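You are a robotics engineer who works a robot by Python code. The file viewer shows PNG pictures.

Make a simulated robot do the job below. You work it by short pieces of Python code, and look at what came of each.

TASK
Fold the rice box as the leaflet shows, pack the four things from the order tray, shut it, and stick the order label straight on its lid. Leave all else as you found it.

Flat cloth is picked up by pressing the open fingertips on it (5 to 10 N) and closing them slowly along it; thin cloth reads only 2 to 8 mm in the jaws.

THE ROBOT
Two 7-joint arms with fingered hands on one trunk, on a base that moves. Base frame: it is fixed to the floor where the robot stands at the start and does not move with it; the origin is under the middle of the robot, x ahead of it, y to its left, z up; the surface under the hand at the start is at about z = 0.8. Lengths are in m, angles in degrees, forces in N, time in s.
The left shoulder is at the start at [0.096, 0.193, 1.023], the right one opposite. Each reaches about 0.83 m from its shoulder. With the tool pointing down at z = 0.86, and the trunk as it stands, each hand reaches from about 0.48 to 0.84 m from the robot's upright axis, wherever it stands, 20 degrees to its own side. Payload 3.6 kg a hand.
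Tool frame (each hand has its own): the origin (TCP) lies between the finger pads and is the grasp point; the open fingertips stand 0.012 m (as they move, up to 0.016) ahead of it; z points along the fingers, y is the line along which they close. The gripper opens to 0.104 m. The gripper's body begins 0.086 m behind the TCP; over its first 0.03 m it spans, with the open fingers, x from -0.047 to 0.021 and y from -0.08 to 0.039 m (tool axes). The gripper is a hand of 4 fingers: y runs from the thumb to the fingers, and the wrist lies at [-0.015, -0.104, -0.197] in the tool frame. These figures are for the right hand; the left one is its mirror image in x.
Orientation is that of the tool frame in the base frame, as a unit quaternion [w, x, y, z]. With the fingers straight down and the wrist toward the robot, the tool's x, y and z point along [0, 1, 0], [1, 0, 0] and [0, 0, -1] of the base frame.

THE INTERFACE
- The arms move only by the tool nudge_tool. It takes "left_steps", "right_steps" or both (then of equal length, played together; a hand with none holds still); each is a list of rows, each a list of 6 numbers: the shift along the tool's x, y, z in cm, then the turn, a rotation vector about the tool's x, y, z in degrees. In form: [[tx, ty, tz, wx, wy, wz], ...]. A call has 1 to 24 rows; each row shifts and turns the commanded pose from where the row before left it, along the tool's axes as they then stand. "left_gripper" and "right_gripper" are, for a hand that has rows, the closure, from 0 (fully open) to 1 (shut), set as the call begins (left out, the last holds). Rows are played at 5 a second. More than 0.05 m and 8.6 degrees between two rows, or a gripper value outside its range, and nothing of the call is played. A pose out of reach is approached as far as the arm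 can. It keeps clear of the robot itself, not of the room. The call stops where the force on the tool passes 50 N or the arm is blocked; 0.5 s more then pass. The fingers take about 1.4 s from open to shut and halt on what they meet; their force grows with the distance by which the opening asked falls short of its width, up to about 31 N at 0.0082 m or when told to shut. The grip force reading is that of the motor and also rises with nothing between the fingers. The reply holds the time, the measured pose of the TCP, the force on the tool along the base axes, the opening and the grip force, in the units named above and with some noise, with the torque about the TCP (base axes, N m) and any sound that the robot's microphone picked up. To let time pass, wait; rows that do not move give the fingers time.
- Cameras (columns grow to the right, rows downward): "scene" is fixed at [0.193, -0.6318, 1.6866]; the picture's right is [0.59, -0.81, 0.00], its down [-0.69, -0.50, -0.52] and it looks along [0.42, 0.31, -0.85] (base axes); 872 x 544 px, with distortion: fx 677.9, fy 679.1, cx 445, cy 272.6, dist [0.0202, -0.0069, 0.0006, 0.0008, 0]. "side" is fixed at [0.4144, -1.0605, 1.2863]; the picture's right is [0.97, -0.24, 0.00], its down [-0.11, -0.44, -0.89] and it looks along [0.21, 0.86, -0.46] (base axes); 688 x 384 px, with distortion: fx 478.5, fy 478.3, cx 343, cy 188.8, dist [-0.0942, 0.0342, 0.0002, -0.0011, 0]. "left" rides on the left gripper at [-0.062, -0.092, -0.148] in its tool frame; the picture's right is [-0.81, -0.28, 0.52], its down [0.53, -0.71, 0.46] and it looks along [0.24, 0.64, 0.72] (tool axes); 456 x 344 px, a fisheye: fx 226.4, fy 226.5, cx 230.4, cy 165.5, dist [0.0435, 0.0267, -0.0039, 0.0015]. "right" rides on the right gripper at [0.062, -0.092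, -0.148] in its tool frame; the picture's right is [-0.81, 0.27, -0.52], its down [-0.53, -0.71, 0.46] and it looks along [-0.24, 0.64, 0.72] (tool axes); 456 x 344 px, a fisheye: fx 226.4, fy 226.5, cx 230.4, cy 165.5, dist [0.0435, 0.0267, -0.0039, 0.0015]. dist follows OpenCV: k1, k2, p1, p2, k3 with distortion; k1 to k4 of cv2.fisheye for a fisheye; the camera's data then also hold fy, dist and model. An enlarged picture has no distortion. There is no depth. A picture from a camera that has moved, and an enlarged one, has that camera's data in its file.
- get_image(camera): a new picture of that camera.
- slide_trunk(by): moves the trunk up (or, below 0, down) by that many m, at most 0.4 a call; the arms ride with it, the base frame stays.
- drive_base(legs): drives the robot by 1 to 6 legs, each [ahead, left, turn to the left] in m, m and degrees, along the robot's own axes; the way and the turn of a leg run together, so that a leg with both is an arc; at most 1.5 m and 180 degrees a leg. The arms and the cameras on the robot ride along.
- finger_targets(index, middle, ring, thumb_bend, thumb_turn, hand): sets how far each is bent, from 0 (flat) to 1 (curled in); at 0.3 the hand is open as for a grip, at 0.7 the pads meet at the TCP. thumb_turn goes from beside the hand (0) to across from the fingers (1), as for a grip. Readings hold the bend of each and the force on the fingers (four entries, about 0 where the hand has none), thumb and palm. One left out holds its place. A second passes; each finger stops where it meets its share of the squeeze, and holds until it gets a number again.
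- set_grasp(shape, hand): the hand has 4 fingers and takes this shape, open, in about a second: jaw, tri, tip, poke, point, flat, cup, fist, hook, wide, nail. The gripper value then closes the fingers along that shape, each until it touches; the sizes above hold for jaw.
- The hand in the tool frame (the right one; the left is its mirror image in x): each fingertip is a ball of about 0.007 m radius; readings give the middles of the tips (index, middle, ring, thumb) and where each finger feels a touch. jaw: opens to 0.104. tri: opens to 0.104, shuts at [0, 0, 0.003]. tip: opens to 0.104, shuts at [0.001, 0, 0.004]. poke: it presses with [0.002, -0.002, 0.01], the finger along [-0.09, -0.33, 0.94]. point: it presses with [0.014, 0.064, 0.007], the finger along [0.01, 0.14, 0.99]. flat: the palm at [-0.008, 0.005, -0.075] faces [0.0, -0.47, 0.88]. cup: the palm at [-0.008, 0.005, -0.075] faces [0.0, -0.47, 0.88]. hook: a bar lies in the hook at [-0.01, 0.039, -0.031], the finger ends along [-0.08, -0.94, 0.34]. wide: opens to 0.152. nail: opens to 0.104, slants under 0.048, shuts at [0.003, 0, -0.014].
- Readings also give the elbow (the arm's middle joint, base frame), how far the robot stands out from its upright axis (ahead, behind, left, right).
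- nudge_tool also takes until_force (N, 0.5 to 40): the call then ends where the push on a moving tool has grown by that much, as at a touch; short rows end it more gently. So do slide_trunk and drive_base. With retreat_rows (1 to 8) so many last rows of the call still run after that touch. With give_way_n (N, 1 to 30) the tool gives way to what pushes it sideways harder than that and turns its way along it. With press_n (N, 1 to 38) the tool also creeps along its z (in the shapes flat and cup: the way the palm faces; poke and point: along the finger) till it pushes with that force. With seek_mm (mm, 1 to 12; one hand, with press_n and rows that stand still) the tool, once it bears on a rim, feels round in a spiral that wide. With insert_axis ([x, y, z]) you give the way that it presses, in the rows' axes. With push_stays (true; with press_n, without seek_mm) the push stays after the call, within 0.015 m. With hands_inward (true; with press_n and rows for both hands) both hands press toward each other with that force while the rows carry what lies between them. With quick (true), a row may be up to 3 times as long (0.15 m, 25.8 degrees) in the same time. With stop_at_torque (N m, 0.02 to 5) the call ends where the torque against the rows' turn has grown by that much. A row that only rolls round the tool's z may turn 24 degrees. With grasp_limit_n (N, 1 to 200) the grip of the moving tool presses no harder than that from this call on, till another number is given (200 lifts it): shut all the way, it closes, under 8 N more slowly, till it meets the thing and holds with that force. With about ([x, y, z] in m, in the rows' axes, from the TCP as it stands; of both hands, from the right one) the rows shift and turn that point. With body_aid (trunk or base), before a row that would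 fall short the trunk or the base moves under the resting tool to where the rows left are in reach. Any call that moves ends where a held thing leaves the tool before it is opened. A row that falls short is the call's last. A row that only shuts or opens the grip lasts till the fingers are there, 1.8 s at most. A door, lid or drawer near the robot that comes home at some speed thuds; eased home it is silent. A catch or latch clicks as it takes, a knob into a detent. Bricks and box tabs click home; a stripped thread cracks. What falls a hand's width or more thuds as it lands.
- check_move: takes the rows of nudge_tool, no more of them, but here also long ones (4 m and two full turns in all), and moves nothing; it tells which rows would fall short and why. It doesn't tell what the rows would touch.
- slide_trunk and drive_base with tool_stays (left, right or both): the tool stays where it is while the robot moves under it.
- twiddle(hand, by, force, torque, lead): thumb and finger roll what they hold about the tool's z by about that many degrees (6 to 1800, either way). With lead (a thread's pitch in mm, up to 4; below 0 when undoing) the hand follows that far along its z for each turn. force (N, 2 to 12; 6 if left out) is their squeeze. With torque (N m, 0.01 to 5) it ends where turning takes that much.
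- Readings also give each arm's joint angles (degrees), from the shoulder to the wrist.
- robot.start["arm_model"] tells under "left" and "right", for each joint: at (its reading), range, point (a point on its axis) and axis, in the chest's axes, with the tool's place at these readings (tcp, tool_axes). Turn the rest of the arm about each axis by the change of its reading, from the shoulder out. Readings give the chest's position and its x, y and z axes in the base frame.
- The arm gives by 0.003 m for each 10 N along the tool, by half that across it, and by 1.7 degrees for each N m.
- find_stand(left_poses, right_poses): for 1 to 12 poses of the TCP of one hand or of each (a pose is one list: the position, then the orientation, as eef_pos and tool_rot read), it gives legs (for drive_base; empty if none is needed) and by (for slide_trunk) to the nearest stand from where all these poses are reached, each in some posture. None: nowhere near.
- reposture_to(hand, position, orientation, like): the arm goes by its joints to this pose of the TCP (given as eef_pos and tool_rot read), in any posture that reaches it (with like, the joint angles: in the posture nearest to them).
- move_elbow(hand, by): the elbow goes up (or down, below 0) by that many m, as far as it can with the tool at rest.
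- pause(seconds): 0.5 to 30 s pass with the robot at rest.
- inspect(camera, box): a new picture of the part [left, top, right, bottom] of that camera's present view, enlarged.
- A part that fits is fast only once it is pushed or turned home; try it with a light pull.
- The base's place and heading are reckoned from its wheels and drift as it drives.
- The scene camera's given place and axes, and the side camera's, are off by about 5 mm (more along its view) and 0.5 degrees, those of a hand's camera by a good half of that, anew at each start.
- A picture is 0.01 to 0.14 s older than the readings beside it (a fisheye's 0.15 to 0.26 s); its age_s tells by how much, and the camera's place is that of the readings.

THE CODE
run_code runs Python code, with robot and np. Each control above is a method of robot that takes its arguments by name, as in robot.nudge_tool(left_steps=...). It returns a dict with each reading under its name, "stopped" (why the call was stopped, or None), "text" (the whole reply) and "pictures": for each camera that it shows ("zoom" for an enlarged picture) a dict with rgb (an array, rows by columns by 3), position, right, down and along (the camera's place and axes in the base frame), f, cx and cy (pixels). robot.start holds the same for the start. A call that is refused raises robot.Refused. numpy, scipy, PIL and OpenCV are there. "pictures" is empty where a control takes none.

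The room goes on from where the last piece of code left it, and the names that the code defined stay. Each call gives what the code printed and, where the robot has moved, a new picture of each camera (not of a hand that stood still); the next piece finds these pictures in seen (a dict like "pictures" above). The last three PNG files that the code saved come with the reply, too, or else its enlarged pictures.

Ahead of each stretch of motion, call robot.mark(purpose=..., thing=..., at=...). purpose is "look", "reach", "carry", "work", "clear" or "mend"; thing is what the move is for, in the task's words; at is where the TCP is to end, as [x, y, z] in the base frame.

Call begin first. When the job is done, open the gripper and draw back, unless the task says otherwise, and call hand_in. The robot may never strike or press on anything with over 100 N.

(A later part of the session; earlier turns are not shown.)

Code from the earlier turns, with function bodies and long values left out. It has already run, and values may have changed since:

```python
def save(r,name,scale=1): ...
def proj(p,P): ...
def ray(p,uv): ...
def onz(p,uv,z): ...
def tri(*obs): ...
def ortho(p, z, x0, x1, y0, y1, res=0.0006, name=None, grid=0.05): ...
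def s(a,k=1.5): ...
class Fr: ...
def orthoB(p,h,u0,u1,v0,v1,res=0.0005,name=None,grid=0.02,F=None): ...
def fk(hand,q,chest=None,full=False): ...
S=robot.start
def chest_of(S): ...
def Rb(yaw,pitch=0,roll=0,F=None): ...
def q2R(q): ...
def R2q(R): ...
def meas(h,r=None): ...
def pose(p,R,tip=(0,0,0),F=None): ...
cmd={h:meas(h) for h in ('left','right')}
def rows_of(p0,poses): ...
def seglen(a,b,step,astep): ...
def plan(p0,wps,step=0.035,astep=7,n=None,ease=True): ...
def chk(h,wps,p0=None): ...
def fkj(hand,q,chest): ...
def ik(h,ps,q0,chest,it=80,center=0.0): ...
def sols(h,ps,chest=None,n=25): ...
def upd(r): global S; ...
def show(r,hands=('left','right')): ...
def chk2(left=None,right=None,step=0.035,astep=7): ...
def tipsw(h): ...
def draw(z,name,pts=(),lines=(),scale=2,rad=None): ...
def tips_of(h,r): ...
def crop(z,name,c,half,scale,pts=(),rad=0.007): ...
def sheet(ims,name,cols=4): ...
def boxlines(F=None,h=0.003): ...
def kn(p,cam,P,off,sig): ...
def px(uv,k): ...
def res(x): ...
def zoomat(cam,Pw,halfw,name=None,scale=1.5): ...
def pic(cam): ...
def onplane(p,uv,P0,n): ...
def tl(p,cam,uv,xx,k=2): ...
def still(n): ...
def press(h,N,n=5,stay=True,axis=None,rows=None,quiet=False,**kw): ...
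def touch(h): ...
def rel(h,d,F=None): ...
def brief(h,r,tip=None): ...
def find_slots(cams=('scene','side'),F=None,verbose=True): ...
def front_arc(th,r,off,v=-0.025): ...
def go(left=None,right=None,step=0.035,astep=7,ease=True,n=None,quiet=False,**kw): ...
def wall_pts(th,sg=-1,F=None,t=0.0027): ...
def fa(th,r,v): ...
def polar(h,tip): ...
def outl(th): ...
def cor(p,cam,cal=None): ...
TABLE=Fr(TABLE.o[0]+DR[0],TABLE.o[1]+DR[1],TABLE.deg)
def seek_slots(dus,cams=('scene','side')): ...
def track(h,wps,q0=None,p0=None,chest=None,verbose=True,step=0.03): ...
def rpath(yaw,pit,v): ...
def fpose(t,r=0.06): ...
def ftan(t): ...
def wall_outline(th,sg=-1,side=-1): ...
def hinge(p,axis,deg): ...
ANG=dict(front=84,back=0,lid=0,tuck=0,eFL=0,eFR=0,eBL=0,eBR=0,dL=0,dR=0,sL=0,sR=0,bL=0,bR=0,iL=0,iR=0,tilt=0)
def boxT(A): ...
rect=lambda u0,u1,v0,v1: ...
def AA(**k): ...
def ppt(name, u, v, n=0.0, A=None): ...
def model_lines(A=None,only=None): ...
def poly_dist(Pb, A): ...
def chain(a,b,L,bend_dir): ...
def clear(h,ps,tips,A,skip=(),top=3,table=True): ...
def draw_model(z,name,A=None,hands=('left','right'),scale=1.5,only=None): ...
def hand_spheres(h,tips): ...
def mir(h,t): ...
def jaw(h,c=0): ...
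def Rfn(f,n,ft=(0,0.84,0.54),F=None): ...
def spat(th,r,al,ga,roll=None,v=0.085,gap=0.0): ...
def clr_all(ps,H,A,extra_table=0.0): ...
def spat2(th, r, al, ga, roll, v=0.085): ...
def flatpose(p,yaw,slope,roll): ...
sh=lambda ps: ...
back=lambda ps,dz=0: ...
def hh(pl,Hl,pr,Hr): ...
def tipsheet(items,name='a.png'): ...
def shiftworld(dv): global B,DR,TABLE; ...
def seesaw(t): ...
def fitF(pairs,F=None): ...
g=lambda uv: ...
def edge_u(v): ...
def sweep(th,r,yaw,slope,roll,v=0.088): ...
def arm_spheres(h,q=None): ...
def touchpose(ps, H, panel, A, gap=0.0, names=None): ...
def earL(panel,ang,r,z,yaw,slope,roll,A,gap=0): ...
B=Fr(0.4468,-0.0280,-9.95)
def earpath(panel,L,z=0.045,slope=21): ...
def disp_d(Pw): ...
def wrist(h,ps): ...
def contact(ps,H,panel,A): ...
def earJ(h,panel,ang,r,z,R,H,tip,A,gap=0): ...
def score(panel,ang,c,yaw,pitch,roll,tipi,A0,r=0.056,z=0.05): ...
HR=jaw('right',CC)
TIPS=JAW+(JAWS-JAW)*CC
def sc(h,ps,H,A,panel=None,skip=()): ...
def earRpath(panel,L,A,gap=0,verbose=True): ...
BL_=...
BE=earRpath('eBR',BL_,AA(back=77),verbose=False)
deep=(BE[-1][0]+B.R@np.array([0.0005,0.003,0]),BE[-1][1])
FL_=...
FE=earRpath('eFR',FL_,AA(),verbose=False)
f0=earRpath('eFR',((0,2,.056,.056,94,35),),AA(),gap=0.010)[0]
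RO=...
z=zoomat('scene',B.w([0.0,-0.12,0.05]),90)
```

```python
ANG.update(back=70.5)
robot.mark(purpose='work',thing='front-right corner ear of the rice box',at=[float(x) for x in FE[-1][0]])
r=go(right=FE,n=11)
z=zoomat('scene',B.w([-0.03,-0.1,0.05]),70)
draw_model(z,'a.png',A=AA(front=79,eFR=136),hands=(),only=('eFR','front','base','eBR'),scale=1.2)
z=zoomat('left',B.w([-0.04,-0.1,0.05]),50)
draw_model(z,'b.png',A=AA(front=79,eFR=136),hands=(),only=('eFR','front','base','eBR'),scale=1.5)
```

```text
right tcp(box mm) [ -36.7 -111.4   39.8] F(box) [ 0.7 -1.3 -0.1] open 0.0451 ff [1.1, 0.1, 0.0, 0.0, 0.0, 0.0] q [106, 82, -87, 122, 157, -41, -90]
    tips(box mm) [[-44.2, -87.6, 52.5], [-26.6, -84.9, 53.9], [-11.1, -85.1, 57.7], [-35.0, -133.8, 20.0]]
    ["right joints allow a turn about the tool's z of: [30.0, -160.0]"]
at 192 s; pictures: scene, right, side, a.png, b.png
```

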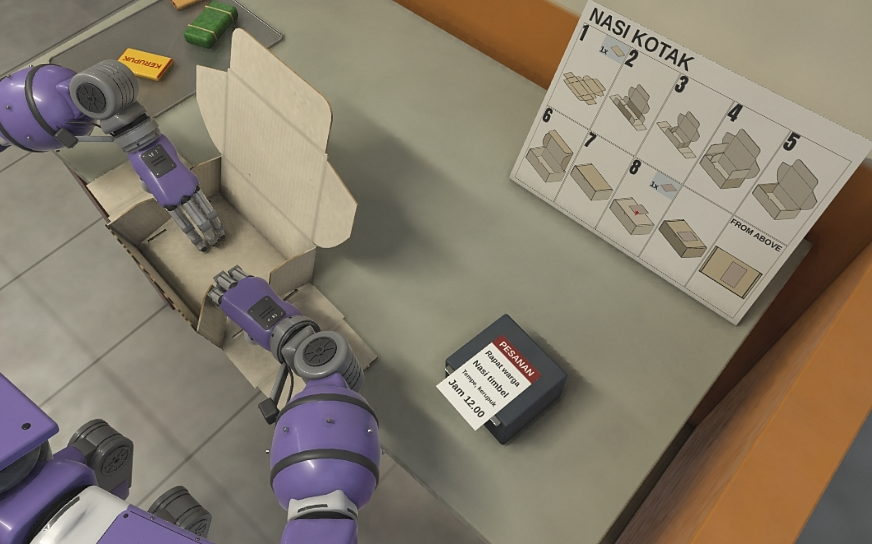

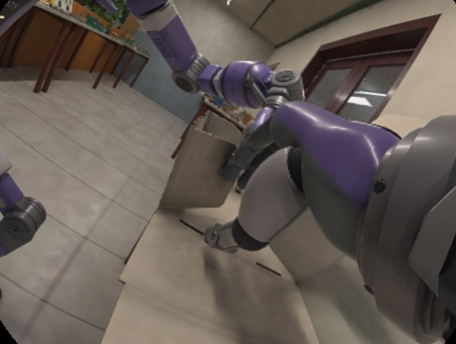

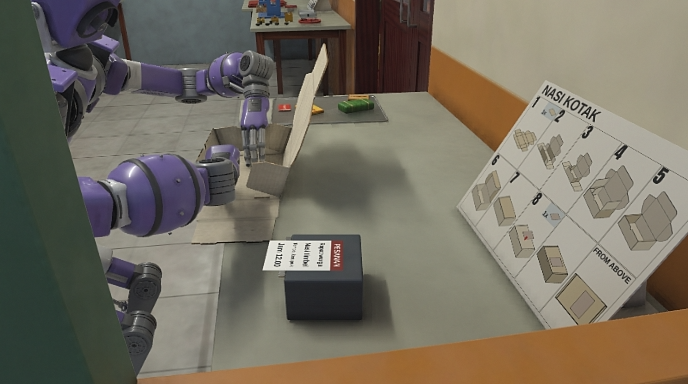

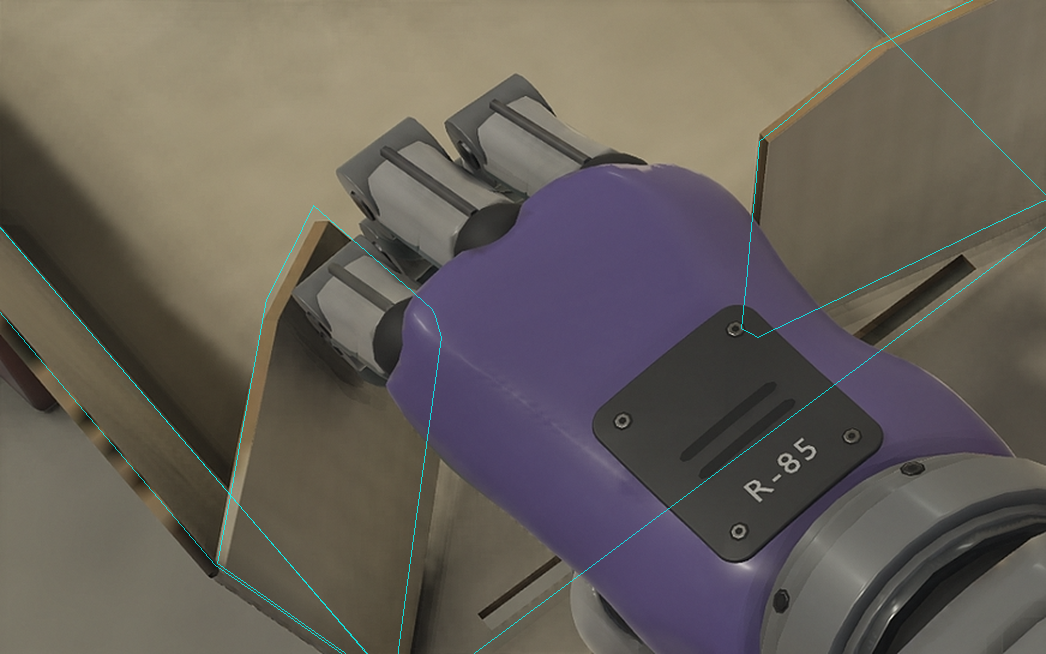

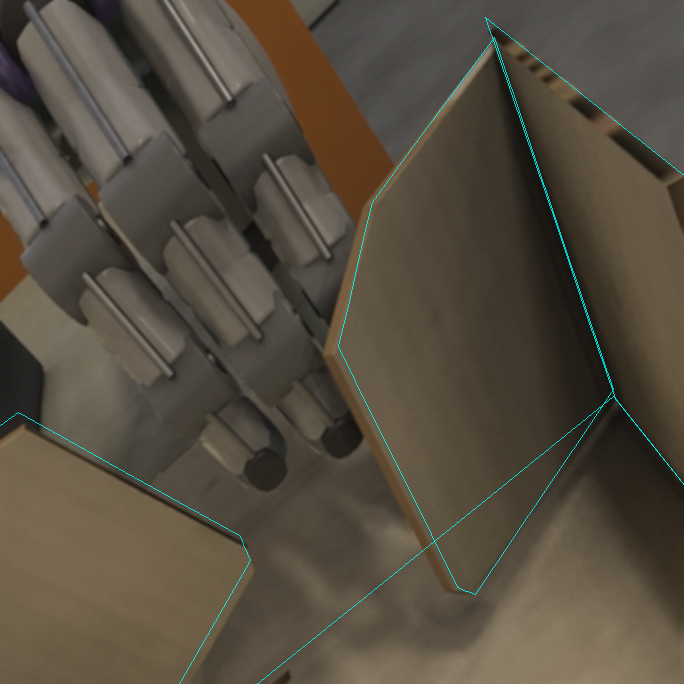

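```python
ANG.update(front=79,eFR=90)
FING=tuple(f+str(i) for f in('idx','mid','ring') for i in(1,2,3)); THB=('th2','th3')
def sideA(sd,al,psi,A=None):
    A=dict(A or ANG); A['s'+sd]=al; A['b'+sd]=psi/2; A['i'+sd]=psi/2; return A
def sub(H,names):
    m=np.array([n_ in names for n_ in H[0]]); return ([n_ for n_ in H[0] if n_ in names],H[1][m],H[2][m])
def hinfo(h,ps,H,A,sd):
    o=[]
    for pn,names in(('i'+sd,FING),('s'+sd,THB)):
        Hs=sub(H,names); nm,q=contact(ps,Hs,pn,A); d=(poly_dist(B.b(ps[0]+Hs[1]@ps[1].T),A)[pn]-Hs[2]).min()
        o.append((nm,int(q[0]),int(abs(q[1])-(207 if pn[0]=='i' else 122)),round(d*1000,1)))
    return o
def liftpose(h,sd,al,psi,r,u,yaw,pitch,H,tips,gap=0):
    A=sideA(sd,al,psi); sv=1 if sd=='L' else -1
    p=ppt('i'+sd,u,sv*(0.207+r),-0.01,A)
    tip=mir(h,tips[1]*[0,1,1])
    return touchpose(pose(p,Rb(yaw,pitch),tip),H,'i'+sd,A,gap,names=FING),A
def rollpose(h,sd,psi,u,yaw,pitch,H,tips,al=90,tg=0.0,z0=0.05):
    # thumb on the outer wall (gap tg), hand slid up/down until the fingers touch the flap
    A=sideA(sd,al,psi); sv=1 if sd=='L' else -1; R=Rb(yaw,pitch)
    ps=touchpose(pose((u,sv*0.133,z0),R,mir(h,tips[3])),H,'s'+sd,A,tg,names=('th3',))
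    Hs=sub(H,FING); T=boxT(A)['i'+sd]; Ti=np.linalg.inv(T)
    def pen(dz):
        q=(np.c_[B.b(ps[0]+[0,0,dz]+Hs[1]@R.T),np.ones(len(Hs[1]))]@Ti.T)[:,:3]; m=(np.abs(q[:,1])>0.205)&(np.abs(q[:,1])<0.29)
        return (q[m,2]+Hs[2][m]).max() if m.any() else -1
    dz=0.12
    while dz>-0.06 and pen(dz)<0: dz-=0.0005
    return (ps[0]+[0,0,dz],R),A
for al,r_,u,pi in ((0,.035,-.078,44),(15,.035,-.078,44),(30,.036,-.072,44),(45,.036,-.055,43),(60,.036,-.035,42),(75,.036,-.02,41),(90,.036,-.012,40)):
    ps,A=liftpose('right','R',al,0.3*al,r_,u,86,pi,HR,TIPS); print(al,(B.b(ps[0])*1000).round(),hinfo('right',ps,HR,A,'R'),sc('right',ps,HR,A,skip=('iR',)))
for psi,pis in ((50,(40,50)),(70,(35,45)),(90,(25,35,45)),(110,(15,25,35)),(130,(0,10,20)),(145,(-5,0,5))):
    for pi in pis:
        ps,A=rollpose('right','R',psi,-0.010,90,pi,HR,TIPS); print(psi,pi,(B.b(ps[0])*1000).round(),hinfo('right',ps,HR,A,'R'),sc('right',ps,HR,A,skip=('iR','sR')))
```

```text
0 [ -80. -266.  -77.] [('mid1', -71, 78, np.float64(-0.0)), ('th3', -81, 164, np.float64(123.3))] [[(-6, 'TABLE', 'wrist'), (37, 'bR', 'mid1')], 'disp', 129, 'w', 0.424]
15 [ -80. -278.  -28.] [('mid1', -68, 58, np.float64(0.0)), ('th3', -81, 156, np.float64(114.1))] [[(3, 'TABLE', 'ring3'), (39, 'bR', 'mid2')], 'disp', 113, 'w', 0.407]
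30 [ -74. -272.   19.] [('mid1', -62, 71, np.float64(-0.0)), ('th3', -75, 145, np.float64(101.8))] [[(27, 'TABLE', 'th3'), (41, 'bR', 'mid2')], 'disp', 104, 'w', 0.388]
45 [ -57. -248.   63.] [('mid1', -45, 78, np.float64(-0.0)), ('th3', -58, 130, np.float64(82.3))] [[(36, 'TABLE', 'th3'), (36, 'bR', 'idx3')], 'disp', 99, 'w', 0.37]
60 [ -37. -214.   91.] [('mid2', -24, 53, np.float64(0.0)), ('th3', -38, 114, np.float64(63.1))] [[(32, 'bR', 'idx3'), (38, 'sR', 'idx3')], 'disp', 102, 'w', 0.357]
75 [ -22. -176.  106.] [('mid2', -9, 55, np.float64(0.0)), ('th3', -23, 98, np.float64(44.5))] [[(30, 'bR', 'mid3'), (36, 'sR', 'mid3')], 'disp', 105, 'w', 0.347]
90 [ -14. -138.  108.] [('idx3', -18, 36, np.float64(-0.0)), ('th3', -15, 84, np.float64(27.7))] [[(28, 'bR', 'th3'), (28, 'sR', 'th3')], 'disp', 112, 'w', 0.338]
50 40 [ -10. -111.  112.] [('mid3', 1, 52, np.float64(-0.1)), ('th3', -10, 88, np.float64(4.0))] [[(3, 'bR', 'th3'), (11, 'eFR', 'th3')], 'disp', 117, 'w', 0.346]
50 50 [ -10. -115.  102.] [('mid3', 1, 43, np.float64(-0.1)), ('th3', -10, 75, np.float64(-0.0))] [[(1, 'bR', 'th3'), (4, 'eFR', 'th3')], 'disp', 77, 'w', 0.357]
70 35 [ -10. -109.   97.] [('mid3', 1, 42, np.float64(-0.2)), ('th3', -10, 74, np.float64(-0.0))] [[(2, 'bR', 'th3'), (4, 'eFR', 'th3')], 'disp', 123, 'w', 0.343]
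70 45 [ -10. -113.   90.] [('mid3', 1, 35, np.float64(-0.2)), ('th3', -10, 64, np.float64(-0.0))] [[(4, 'eFR', 'th3'), (9, 'bR', 'th3')], 'disp', 84, 'w', 0.354]
90 25 [ -10. -106.   87.] [('mid3', 1, 40, np.float64(-0.4)), ('th3', -10, 69, np.float64(-0.0))] [[(4, 'eFR', 'th3'), (6, 'bR', 'th3')], 'disp', 153, 'w', 0.337]
90 35 [ -10. -109.   82.] [('mid3', 1, 35, np.float64(-0.3)), ('th3', -10, 60, np.float64(-0.0))] [[(3, 'eFR', 'th3'), (13, 'bR', 'th3')], 'disp', 113, 'w', 0.345]
90 45 [ -10. -113.   78.] [('mid3', 1, 29, np.float64(-0.1)), ('th3', -10, 52, np.float64(-0.0))] [[(3, 'eFR', 'th3'), (19, 'eBR', 'th3')], 'disp', 77, 'w', 0.356]
110 15 [ -10. -104.   76.] [('mid3', 1, 42, np.float64(-0.0)), ('th3', -10, 63, np.float64(-0.0))] [[(4, 'eFR', 'th3'), (7, 'bR', 'th3')], 'disp', 183, 'w', 0.334]
110 25 [ -10. -106.   72.] [('mid3', 1, 39, np.float64(-0.3)), ('th3', -10, 54, np.float64(-0.0))] [[(3, 'eFR', 'th3'), (14, 'bR', 'th3')], 'disp', 142, 'w', 0.338]
110 35 [ -10. -109.   70.] [('mid3', 1, 33, np.float64(-0.0)), ('th3', -10, 47, np.float64(-0.0))] [[(3, 'eFR', 'th3'), (18, 'eBR', 'th3')], 'disp', 104, 'w', 0.346]
130 0 [ -10. -102.   64.] [('mid3', 1, 49, np.float64(-0.1)), ('th3', -10, 59, np.float64(-0.0))] [[(3, 'eFR', 'th3'), (6, 'bR', 'th2')], 'disp', 230, 'w', 0.334]
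130 10 [ -10. -103.   59.] [('mid3', 1, 48, np.float64(-0.3)), ('th3', -10, 49, np.float64(-0.0))] [[(3, 'eFR', 'th3'), (12, 'bR', 'th2')], 'disp', 190, 'w', 0.332]
130 20 [ -10. -105.   56.] [('mid3', 1, 45, np.float64(-0.2)), ('th3', -10, 41, np.float64(-0.0))] [[(3, 'eFR', 'th3'), (16, 'eBR', 'th3')], 'disp', 150, 'w', 0.335]
145 -5 [ -10. -102.   45.] [('mid3', 1, 62, np.float64(-0.3)), ('th3', -10, 42, np.float64(-0.0))] [[(3, 'eFR', 'th3'), (4, 'bR', 'th2')], 'disp', 234, 'w', 0.334]
145 0 [ -10. -102.   42.] [('mid3', 1, 62, np.float64(-0.2)), ('th3', -10, 37, np.float64(-0.0))] [[(3, 'eFR', 'th3'), (8, 'bR', 'th2')], 'disp', 215, 'w', 0.332]
145 5 [ -10. -102.   40.] [('mid3', 1, 62, np.float64(-0.1)), ('th3', -10, 32, np.float64(-0.0))] [[(3, 'eFR', 'th3'), (12, 'bR', 'th1')], 'disp', 195, 'w', 0.332]
at 192 s; pictures: none, as the robot has not moved
```

```python
_clear_old=clear
def clear(h,ps,tips,A,skip=(),top=3,table=True):
    nm,C,r=tips if isinstance(tips,tuple) else hand_spheres(h,tips); Pw=ps[0]+C@ps[1].T; Pb=B.b(Pw); D=poly_dist(Pb,A); res={}
    if table:
        q=TABLE.b(Pw); D['TABLE']=np.hypot(np.maximum(-q[:,0],0),np.maximum(q[:,2],0))
    for k,d in D.items():
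        if k in skip: continue
        i=np.argmin(d-r); res[k]=(round((d-r)[i]*1000),nm[i])
    return sorted([(v[0],k,v[1]) for k,v in res.items()])[:top]
LA=[]
for al,r_,u,pi in ((0,.030,-.078,42),(15,.030,-.078,42),(30,.032,-.072,42),(45,.034,-.055,42),(60,.035,-.035,41),(75,.036,-.02,40),(88,.036,-.012,40)):
    ps,A=liftpose('right','R',al,0.3*al,r_,u,86,pi,HR,TIPS); LA.append(ps); print(al,(B.b(ps[0])*1000).round(),sc('right',ps,HR,A,skip=('iR',)))
und=(LA[0][0]+[0,0,-0.012],LA[0][1])
RU=[pose((-0.042,-0.17,0.044),Rb(91,36)),pose((-0.10,-0.215,0.040),Rb(89,38)),pose((-0.138,-0.245,0.0),Rb(87,40)),pose((-0.136,-0.26,-0.075),Rb(86,42)),pose((-0.11,-0.261,-0.092),Rb(86,42)),und]
print([sc('right',ps,HR,AA())[0][0] for ps in plan(RU[0],RU[1:],0.012,ease=False)])
Q,E=track('right',RU+LA); print(Q[::2].round())
for q in Q[::2]:
    Cs,rs=arm_spheres('right',q); qq=TABLE.b(Cs); print(int(1000*(np.hypot(np.maximum(-qq[:,0],0),np.maximum(qq[:,2],0))-rs).min()),end=' ')
chk2(right=RU+LA)
```

```text
0 [ -80. -261.  -79.] [[(25, 'TABLE', 'ring2'), (32, 'bR', 'mid1')], 'disp', 126, 'w', 0.417]
15 [ -80. -274.  -30.] [[(27, 'TABLE', 'ring3'), (35, 'bR', 'mid2')], 'disp', 111, 'w', 0.4]
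30 [ -74. -271.   17.] [[(37, 'bR', 'mid2'), (40, 'TABLE', 'ring3')], 'disp', 104, 'w', 0.384]
45 [ -57. -248.   61.] [[(35, 'bR', 'idx3'), (40, 'sR', 'idx3')], 'disp', 100, 'w', 0.368]
60 [ -37. -214.   91.] [[(31, 'bR', 'idx3'), (37, 'sR', 'idx3')], 'disp', 103, 'w', 0.356]
75 [ -22. -176.  107.] [[(30, 'bR', 'mid3'), (36, 'sR', 'mid3')], 'disp', 108, 'w', 0.347]
88 [ -14. -143.  109.] [[(29, 'bR', 'mid3'), (30, 'sR', 'th3')], 'disp', 111, 'w', 0.34]
[(13, 'bR', 'th3'), (12, 'bR', 'th3'), (11, 'iR', 'th3'), (11, 'iR', 'th3'), (15, 'iR', 'th3'), (21, 'iR', 'th3'), (25, 'iR', 'th3'), (31, 'iR', 'th3'), (31, 'bR', 'ring3'), (29, 'bR', 'ring3'), (29, 'iR', 'ring3'), (27, 'iR', 'ring3'), (25, 'iR', 'ring3'), (24, 'iR', 'ring3'), (24, 'iR', 'ring2'), (23, 'iR', 'ring2'), (23, 'iR', 'palm'), (23, 'iR', 'palm'), (17, 'iR', 'palm'), (14, 'iR', 'palm'), (13, 'iR', 'palm'), (12, 'iR', 'palm'), (11, 'iR', 'mid1')]
right err 0.0225 min margins [19, 35, 0, 18, 0, 49, 46] end [129, 89, -100, 122, 164, -43, -85] elbow z min 0.98
[[ 103.   87.  -84.  122.  159.  -45.  -93.]
 [ 110.   97.  -94.  123.  164.  -51. -100.]
 [ 118.  108. -107.  126.  164.  -56. -106.]
 [ 122.  112. -120.  122.  164.  -60. -117.]
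 [ 139.  109. -144.  112.  164.  -62. -126.]
 [ 144.  103. -147.  108.  164.  -58. -123.]
 [ 151.  105. -145.  106.  164.  -66. -116.]
 [ 139.  107. -125.  111.  164.  -66. -107.]
 [ 140.  104. -117.  116.  164.  -62.  -97.]
 [ 138.   98. -110.  119.  164.  -54.  -89.]
 [ 129.   89. -100.  122.  164.  -43.  -85.]]
96 100 110 109 95 58 47 78 109 136 147 ['every row is in reach']
at 192 s; pictures: scene, side
```

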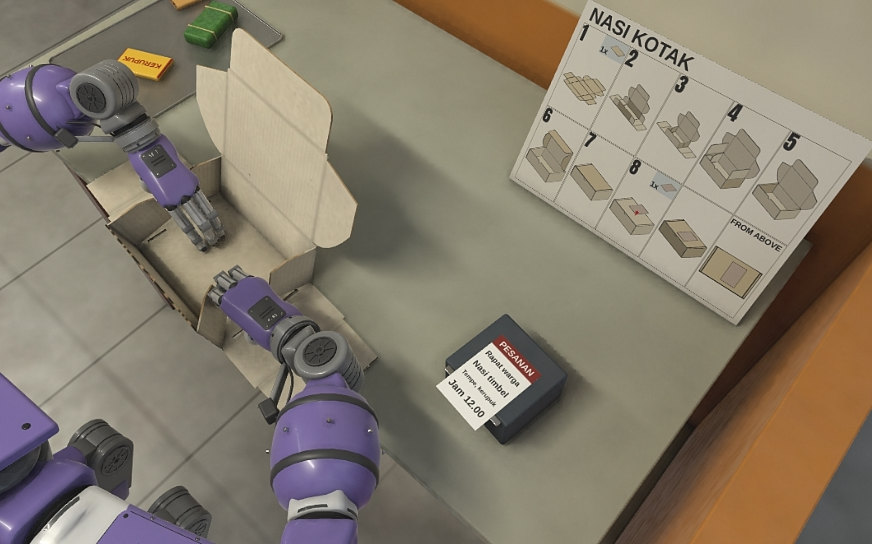

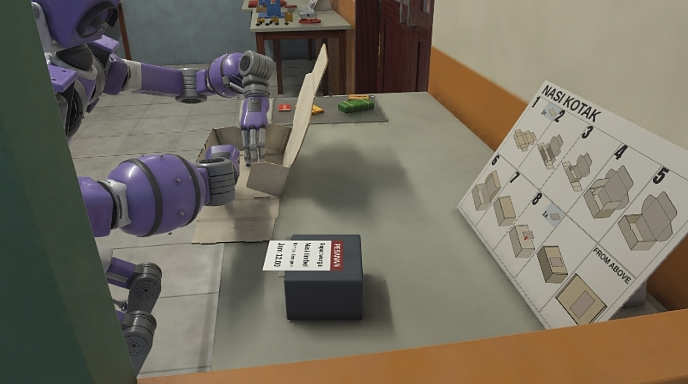

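```python
for yl in (74,66):
    LA=[]
    for al,r_,u,pi,yw in ((0,.030,-.072,42,yl),(15,.030,-.072,42,yl),(30,.032,-.068,42,yl+2),(45,.034,-.053,42,yl+6),(60,.035,-.035,41,(yl+90)/2+1),(75,.036,-.02,40,84),(88,.036,-.012,40,87)):
        ps,A=liftpose('right','R',al,0.3*al,r_,u,yw,pi,HR,TIPS); LA.append(ps); print(al,(B.b(ps[0])*1000).round(),hinfo('right',ps,HR,A,'R')[0],sc('right',ps,HR,A,skip=('iR',)))
    und=(LA[0][0]+[0,0,-0.012],LA[0][1])
    RU=[pose((-0.042,-0.17,0.045),Rb(89,36)),pose((-0.10,-0.215,0.041),Rb(82,38)),pose((-0.128,-0.24,0.0),Rb(yl+3,40)),pose((-0.128,-0.25,-0.072),Rb(yl,42)),pose((-0.108,-0.254,-0.090),Rb(yl,42)),und]
    print(min([sc('right',ps,HR,AA())[0][0] for ps in plan(RU[0],RU[1:],0.012,ease=False)]))
    Q,E=track('right',RU+LA); print(Q[::4].round())
    if yl==74: keep=(RU,LA)
```

```text
0 [ -79. -261.  -78.] ('mid1', -77, 83, np.float64(-0.2)) [[(21, 'TABLE', 'ring2'), (33, 'bR', 'mid1')], 'disp', 165, 'w', 0.389]
15 [ -79. -273.  -29.] ('mid1', -64, 54, np.float64(0.0)) [[(23, 'TABLE', 'ring3'), (37, 'bR', 'idx2')], 'disp', 144, 'w', 0.371]
30 [ -74. -269.   18.] ('mid1', -59, 67, np.float64(0.0)) [[(39, 'TABLE', 'ring3'), (39, 'bR', 'mid2')], 'disp', 132, 'w', 0.357]
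45 [ -57. -247.   61.] ('mid1', -44, 77, np.float64(0.0)) [[(34, 'bR', 'idx3'), (39, 'sR', 'idx3')], 'disp', 120, 'w', 0.351]
60 [ -38. -214.   91.] ('mid2', -24, 52, np.float64(-0.0)) [[(31, 'bR', 'idx3'), (37, 'sR', 'idx3')], 'disp', 113, 'w', 0.346]
75 [ -23. -176.  107.] ('mid2', -9, 55, np.float64(0.0)) [[(30, 'bR', 'mid3'), (36, 'sR', 'mid3')], 'disp', 114, 'w', 0.339]
88 [ -13. -143.  109.] ('idx3', -18, 36, np.float64(-0.0)) [[(29, 'bR', 'mid3'), (30, 'sR', 'th3')], 'disp', 108, 'w', 0.343]
(11, 'iR', 'mid1')
right err 0.0184 min margins [21, 29, 0, 14, 0, 58, 48] end [125, 89, -96, 121, 164, -44, -86] elbow z min 0.97
[[ 103.   87.  -84.  122.  160.  -43.  -92.]
 [ 121.  112. -110.  130.  163.  -49. -104.]
 [ 141.  118. -146.  118.  162.  -52. -123.]
 [ 143.  114. -138.  113.  164.  -55. -114.]
 [ 136.  108. -114.  120.  164.  -56.  -96.]
 [ 125.   89.  -96.  121.  164.  -44.  -86.]]
0 [ -82. -259.  -76.] ('mid1', -79, 71, np.float64(-0.3)) [[(22, 'TABLE', 'ring2'), (33, 'bR', 'mid1')], 'disp', 175, 'w', 0.366]
15 [ -82. -271.  -29.] ('mid1', -65, 55, np.float64(0.0)) [[(25, 'TABLE', 'ring3'), (36, 'bR', 'idx2')], 'disp', 156, 'w', 0.348]
30 [ -77. -268.   18.] ('mid1', -61, 68, np.float64(0.0)) [[(38, 'bR', 'idx3'), (40, 'TABLE', 'ring3')], 'disp', 147, 'w', 0.333]
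45 [ -61. -245.   62.] ('mid1', -45, 77, np.float64(-0.0)) [[(32, 'bR', 'idx3'), (38, 'sR', 'idx3')], 'disp', 138, 'w', 0.324]
60 [ -40. -213.   91.] ('mid2', -23, 52, np.float64(0.0)) [[(30, 'bR', 'idx3'), (36, 'sR', 'idx3')], 'disp', 127, 'w', 0.332]
75 [ -23. -176.  107.] ('mid2', -9, 55, np.float64(0.0)) [[(30, 'bR', 'mid3'), (36, 'sR', 'mid3')], 'disp', 114, 'w', 0.339]
88 [ -13. -143.  109.] ('idx3', -18, 36, np.float64(-0.0)) [[(29, 'bR', 'mid3'), (30, 'sR', 'th3')], 'disp', 108, 'w', 0.343]
(9, 'iR', 'ring2')
right err 0.0139 min margins [23, 22, 0, 12, 0, 65, 48] end [125, 89, -96, 121, 164, -44, -86] elbow z min 0.96
[[ 103.   87.  -84.  122.  160.  -43.  -92.]
 [ 122.  113. -110.  131.  163.  -48. -104.]
 [ 142.  125. -145.  122.  159.  -47. -120.]
 [ 143.  121. -137.  119.  161.  -48. -111.]
 [ 139.  113. -116.  125.  160.  -49.  -92.]
 [ 125.   89.  -96.  121.  164.  -44.  -86.]]
at 192 s; pictures: none, as the robot has not moved
```

```python
RU,LA=keep
chk2(right=RU+LA)
robot.mark(purpose='reach',thing='right side wall of the rice box',at=[float(x) for x in RU[-1][0]])
r=go(right=RU,step=0.035)
print(B.b(np.array(S['right_elbow'])), (meas('right')[0]-cmd['right'][0]).round(4))
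Bn=find_slots()
z=zoomat('scene',B.w([0.0,-0.17,0.03]),110)
draw_model(z,'a.png',A=AA(),hands=('right',),scale=1.2)
z=zoomat('side',B.w([0.0,-0.17,0.03]),90)
draw_model(z,'b.png',A=AA(),hands=())
```

```text
['every row is in reach']
right tcp(box mm) [ -78.9 -263.6  -89.5] F(box) [-0.9 -0.5 -0.2] open 0.0447 ff [0.0, 0.0, 0.1, 0.1, 0.0, 0.0] q [2, 37, 30, 108, 124, -76, -89]
    tips(box mm) [[-77.5, -239.2, -73.6], [-61.2, -243.5, -72.7], [-46.8, -249.0, -69.0], [-84.0, -283.2, -111.6]]
    ["right joints allow a turn about the tool's z of: [60.0, -130.0]"]
[-0.4068093  -0.43584767  0.0153    ] [-0.0007 -0.003   0.0002]
[(0, 'scene', [-0.0005, -0.0005]), (2, 'scene', [0.003, 0.0003]), (3, 'scene', [0.0001, -0.0004]), (0, 'side', [-0.0, -0.0008]), (2, 'side', [0.0, -0.0009]), (3, 'side', [0.0006, -0.0007])]
shift [ 0.4 -0.4] turn 0.25
at 197 s; pictures: scene, right, side, a.png, b.png
```

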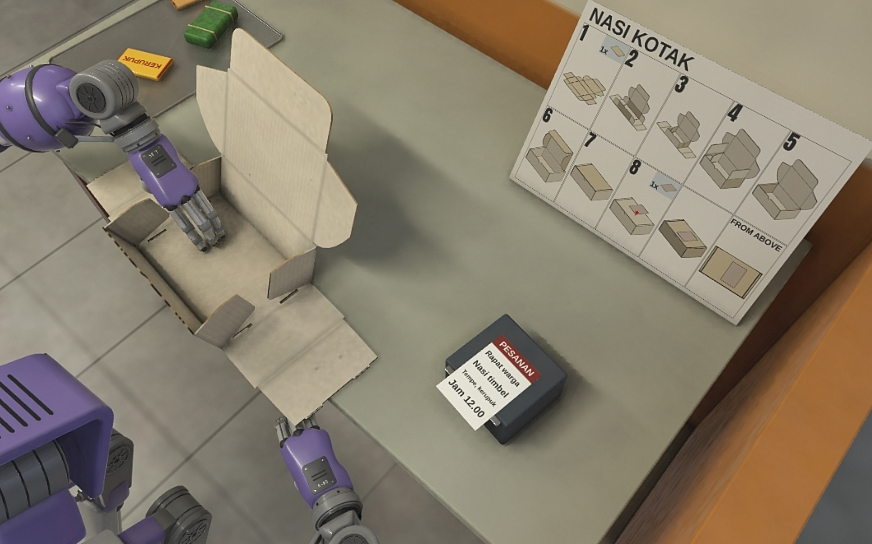

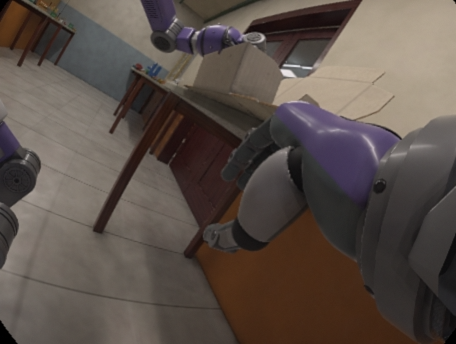

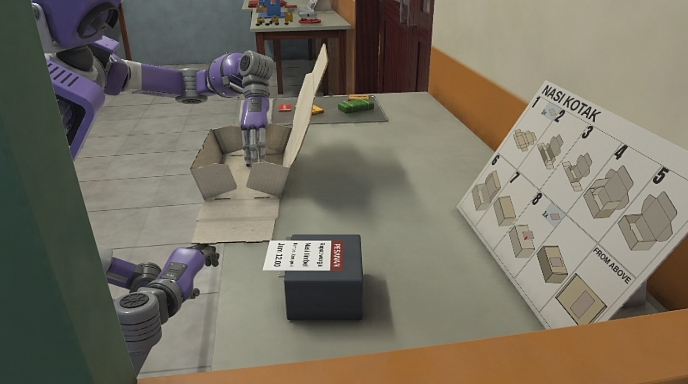

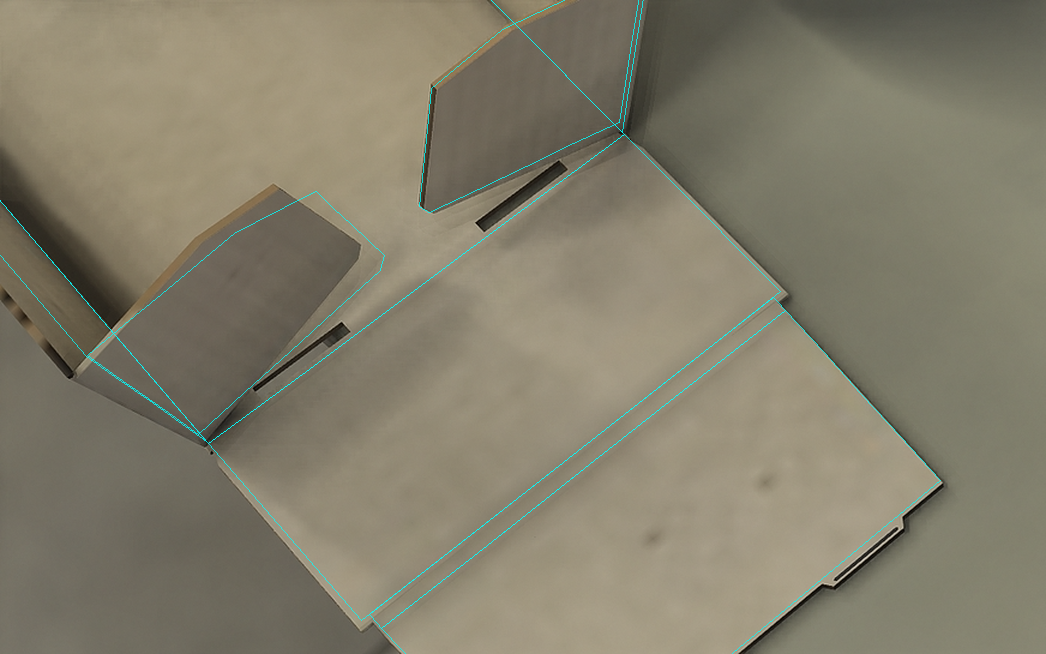

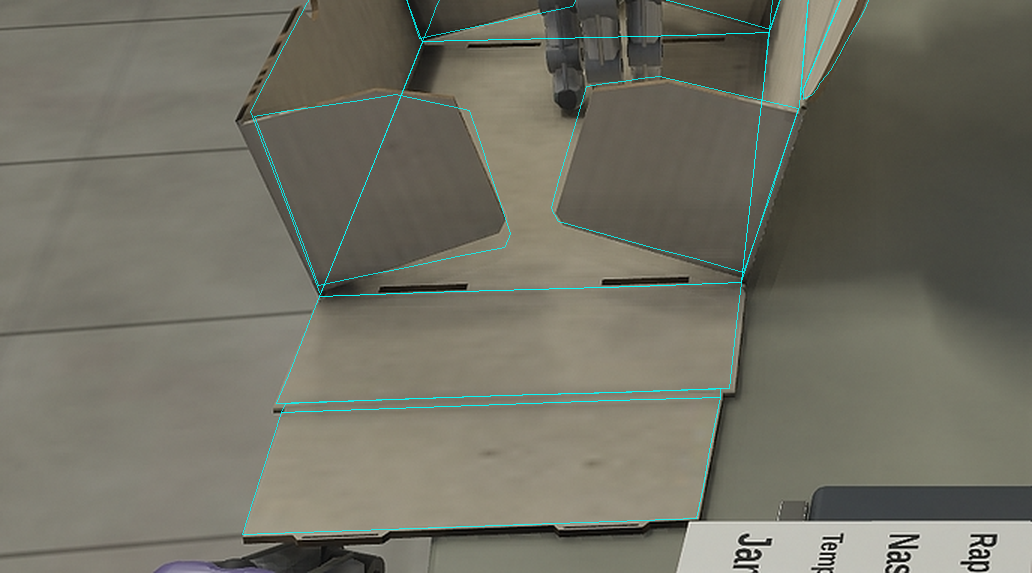

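```python
ANG.update(front=73,back=70)
B=Fr(B.o[0]+0.0003,B.o[1]-0.0005,B.deg+0.1)
RL=[]
for psi,pi in ((50,41),(70,41),(90,36),(110,28),(130,17),(145,6)):
    ps,A=rollpose('right','R',psi,-0.010,90,pi,HR,TIPS,tg=0.0005); RL.append(ps)
chk2(right=LA+RL)
Q,E=track('right',LA+RL)
print([int(1000*(disp_d(arm_spheres('right',q)[0])-arm_spheres('right',q)[1]).min()) for q in Q])
robot.mark(purpose='work',thing='right side wall of the rice box',at=[float(x) for x in LA[-1][0]])
r=go(right=LA,step=0.024)
A=sideA('R',88,26)
z=zoomat('scene',B.w([0.0,-0.12,0.07]),100)
draw_model(z,'a.png',A=A,hands=(),only=('sR','bR','iR','eFR','eBR','base'),scale=1.2)
z=zoomat('left',B.w([0.0,-0.11,0.07]),65)
draw_model(z,'b.png',A=A,hands=(),only=('sR','bR','iR','eFR','eBR','base'))
```

```text
['every row is in reach']
right err 0.0000 min margins [66, 61, 104, 20, 32, 38, 88] end [80, 58, -34, 124, 97, -75, -26] elbow z min 0.82
[160, 154, 145, 136, 125, 118, 113, 113, 111, 108, 102, 100, 104, 110, 116, 122]
right tcp(box mm) [ -13.9 -143.5  107.7] F(box) [-0.9 -0.6 -0.6] open 0.0444 ff [1.1, 0.0, 0.0, 0.1, 0.1, 0.0] q [39, 73, 2, 122, 140, -53, -63]
    tips(box mm) [[-18.6, -118.7, 122.9], [-1.6, -119.0, 123.0], [14.4, -121.4, 127.2], [-14.6, -164.6, 86.4]]
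    ["right joints allow a turn about the tool's z of: [40.0, -160.0]"]
at 200 s; pictures: scene, right, side, a.png, b.png
```

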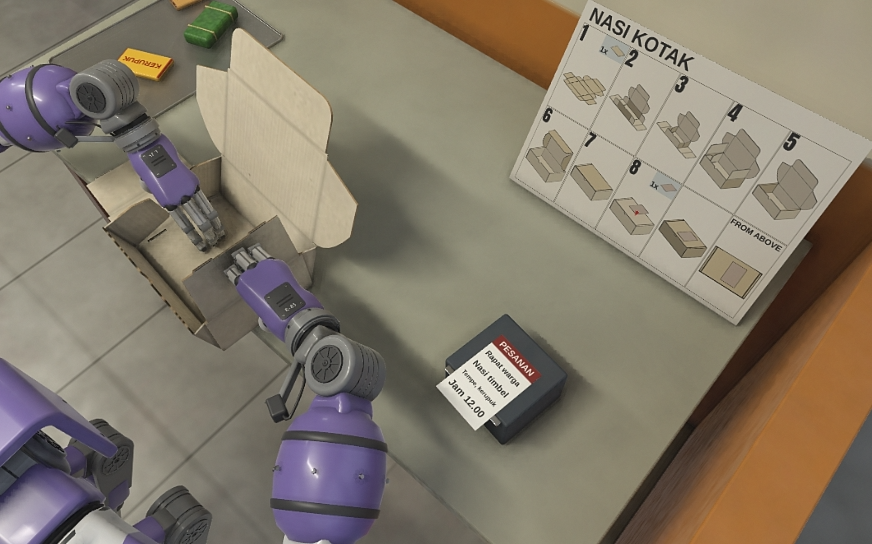

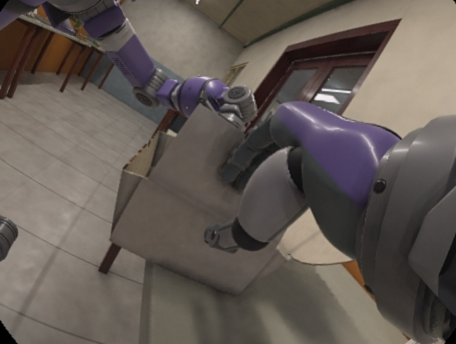

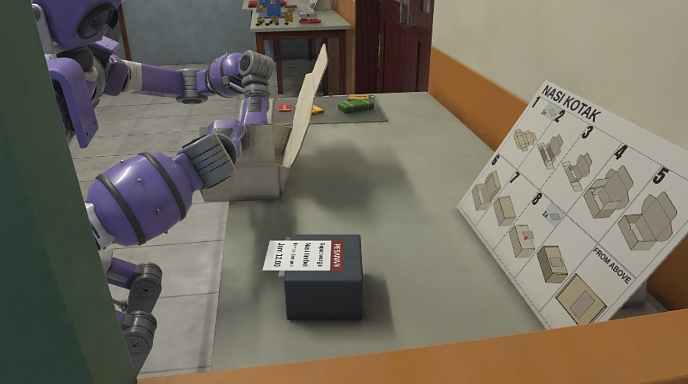

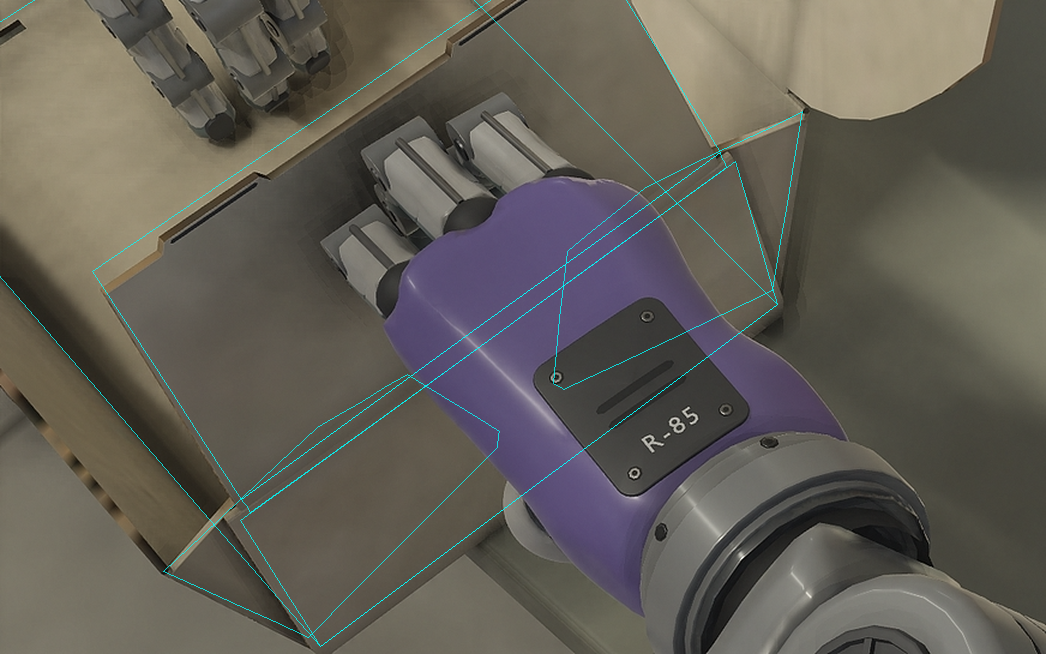

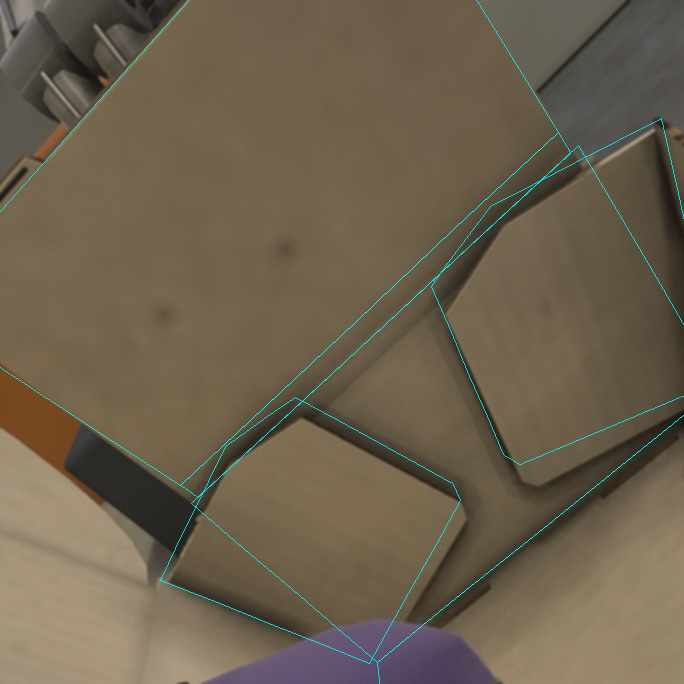

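```python
robot.mark(purpose='work',thing='right inner side flap of the rice box',at=[float(x) for x in RL[-1][0]])
r=go(right=RL[:3],n=7,until_force=14)
A=sideA('R',90,90,AA(front=80,back=80))
z=zoomat('scene',B.w([0.0,-0.10,0.07]),100)
draw_model(z,'a.png',A=A,hands=(),only=('sR','bR','iR','eFR','eBR','base'),scale=1.2)
z=zoomat('left',B.w([0.0,-0.10,0.07]),75)
draw_model(z,'b.png',A=A,hands=(),only=('sR','bR','iR','eFR','eBR','base'))
z=zoomat('right',B.w([-0.04,-0.12,0.07]),70,name='c.png')
```

```text
right tcp(box mm) [  -9.2 -110.7   84.5] F(box) [-2.  -0.6  9.1] open 0.0471 ff [1.3, 6.7, 0.0, 0.1, 0.1, 0.1] q [56, 68, -16, 121, 131, -54, -58]
    tips(box mm) [[-15.2, -84.2, 97.8], [2.1, -82.0, 100.8], [17.7, -86.0, 102.8], [-8.6, -133.0, 64.5]]
    ["right joints allow a turn about the tool's z of: [30.0, -160.0]"]
at 203 s; pictures: scene, right, side, a.png, b.png, c.png
```

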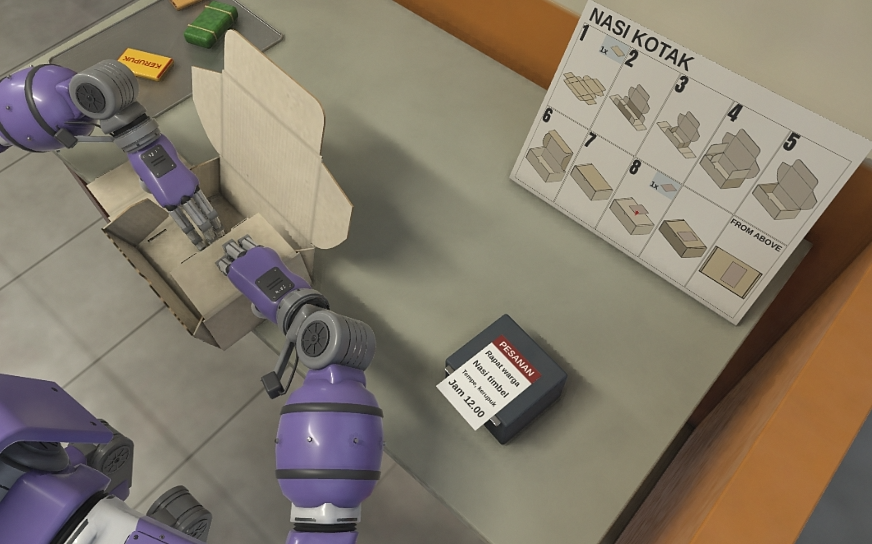

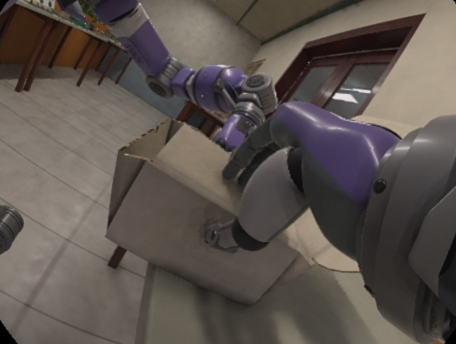

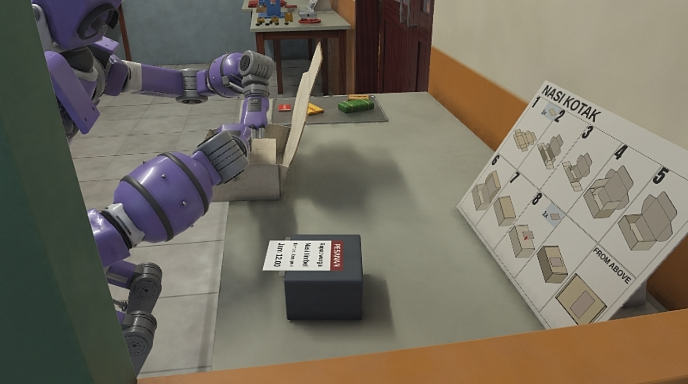

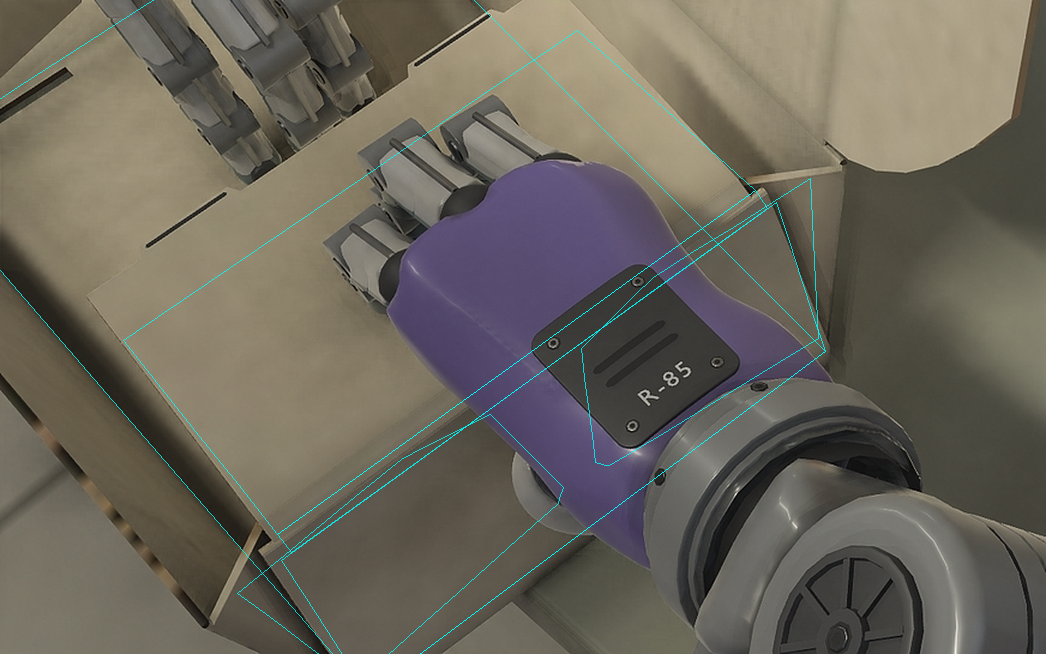

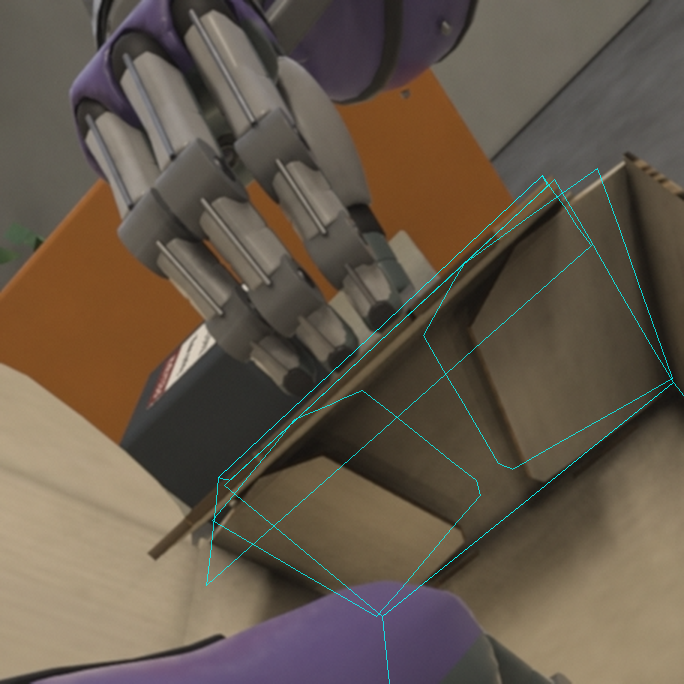

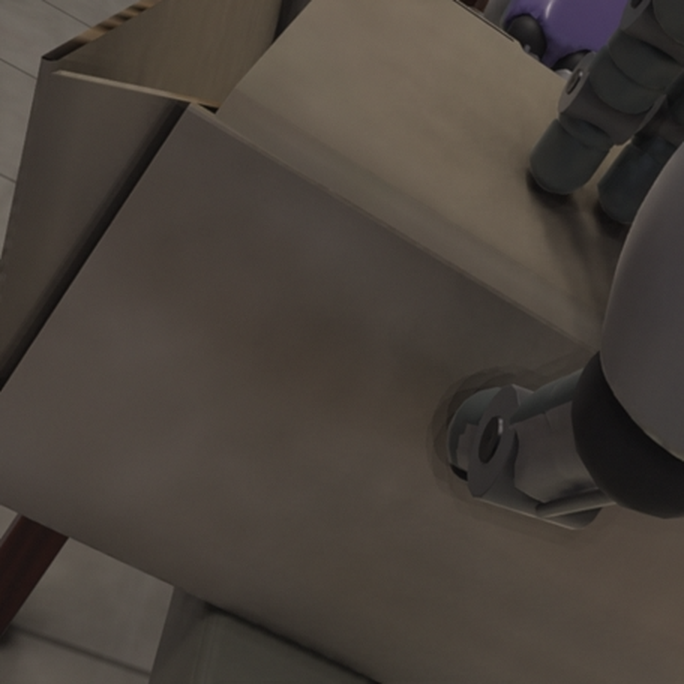

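```python
r=go(right=RL[3:5],n=6,until_force=18)
A=sideA('R',90,125,AA(front=84,back=84))
z=zoomat('scene',B.w([0.0,-0.10,0.07]),100)
draw_model(z,'a.png',A=A,hands=(),only=('sR','bR','iR','eFR','eBR','base'),scale=1.2)
z=zoomat('left',B.w([0.0,-0.10,0.06]),75)
draw_model(z,'b.png',A=A,hands=(),only=('sR','bR','iR','eFR','eBR','base'))
z=zoomat('right',B.w([-0.04,-0.12,0.07]),70,name='c.png')
```

```text
STOPPED: stopped in row 4 (right hand): the force on the tool changed by as much as was asked; the commanded pose now lies on the row's line, as far along as the tool got
right tcp(box mm) [  -9.4 -107.6   86.1] F(box) [ 0.  -0.1  6.3] open 0.0425 ff [0.0, 6.5, 0.0, 0.0, 0.0, 0.1] q [62, 68, -20, 122, 126, -55, -52]
    tips(box mm) [[-15.5, -80.1, 97.3], [1.1, -85.3, 97.1], [17.4, -81.6, 102.6], [-8.8, -131.3, 67.9]]
    ["right joints allow a turn about the tool's z of: [30.0, -160.0]", "stopped in row 4 (right hand): the force on the tool changed by as much as was asked; the commanded pose now lies on the row's line, as far along as the tool got"]
at 204 s; pictures: scene, right, side, a.png, b.png, c.png
```

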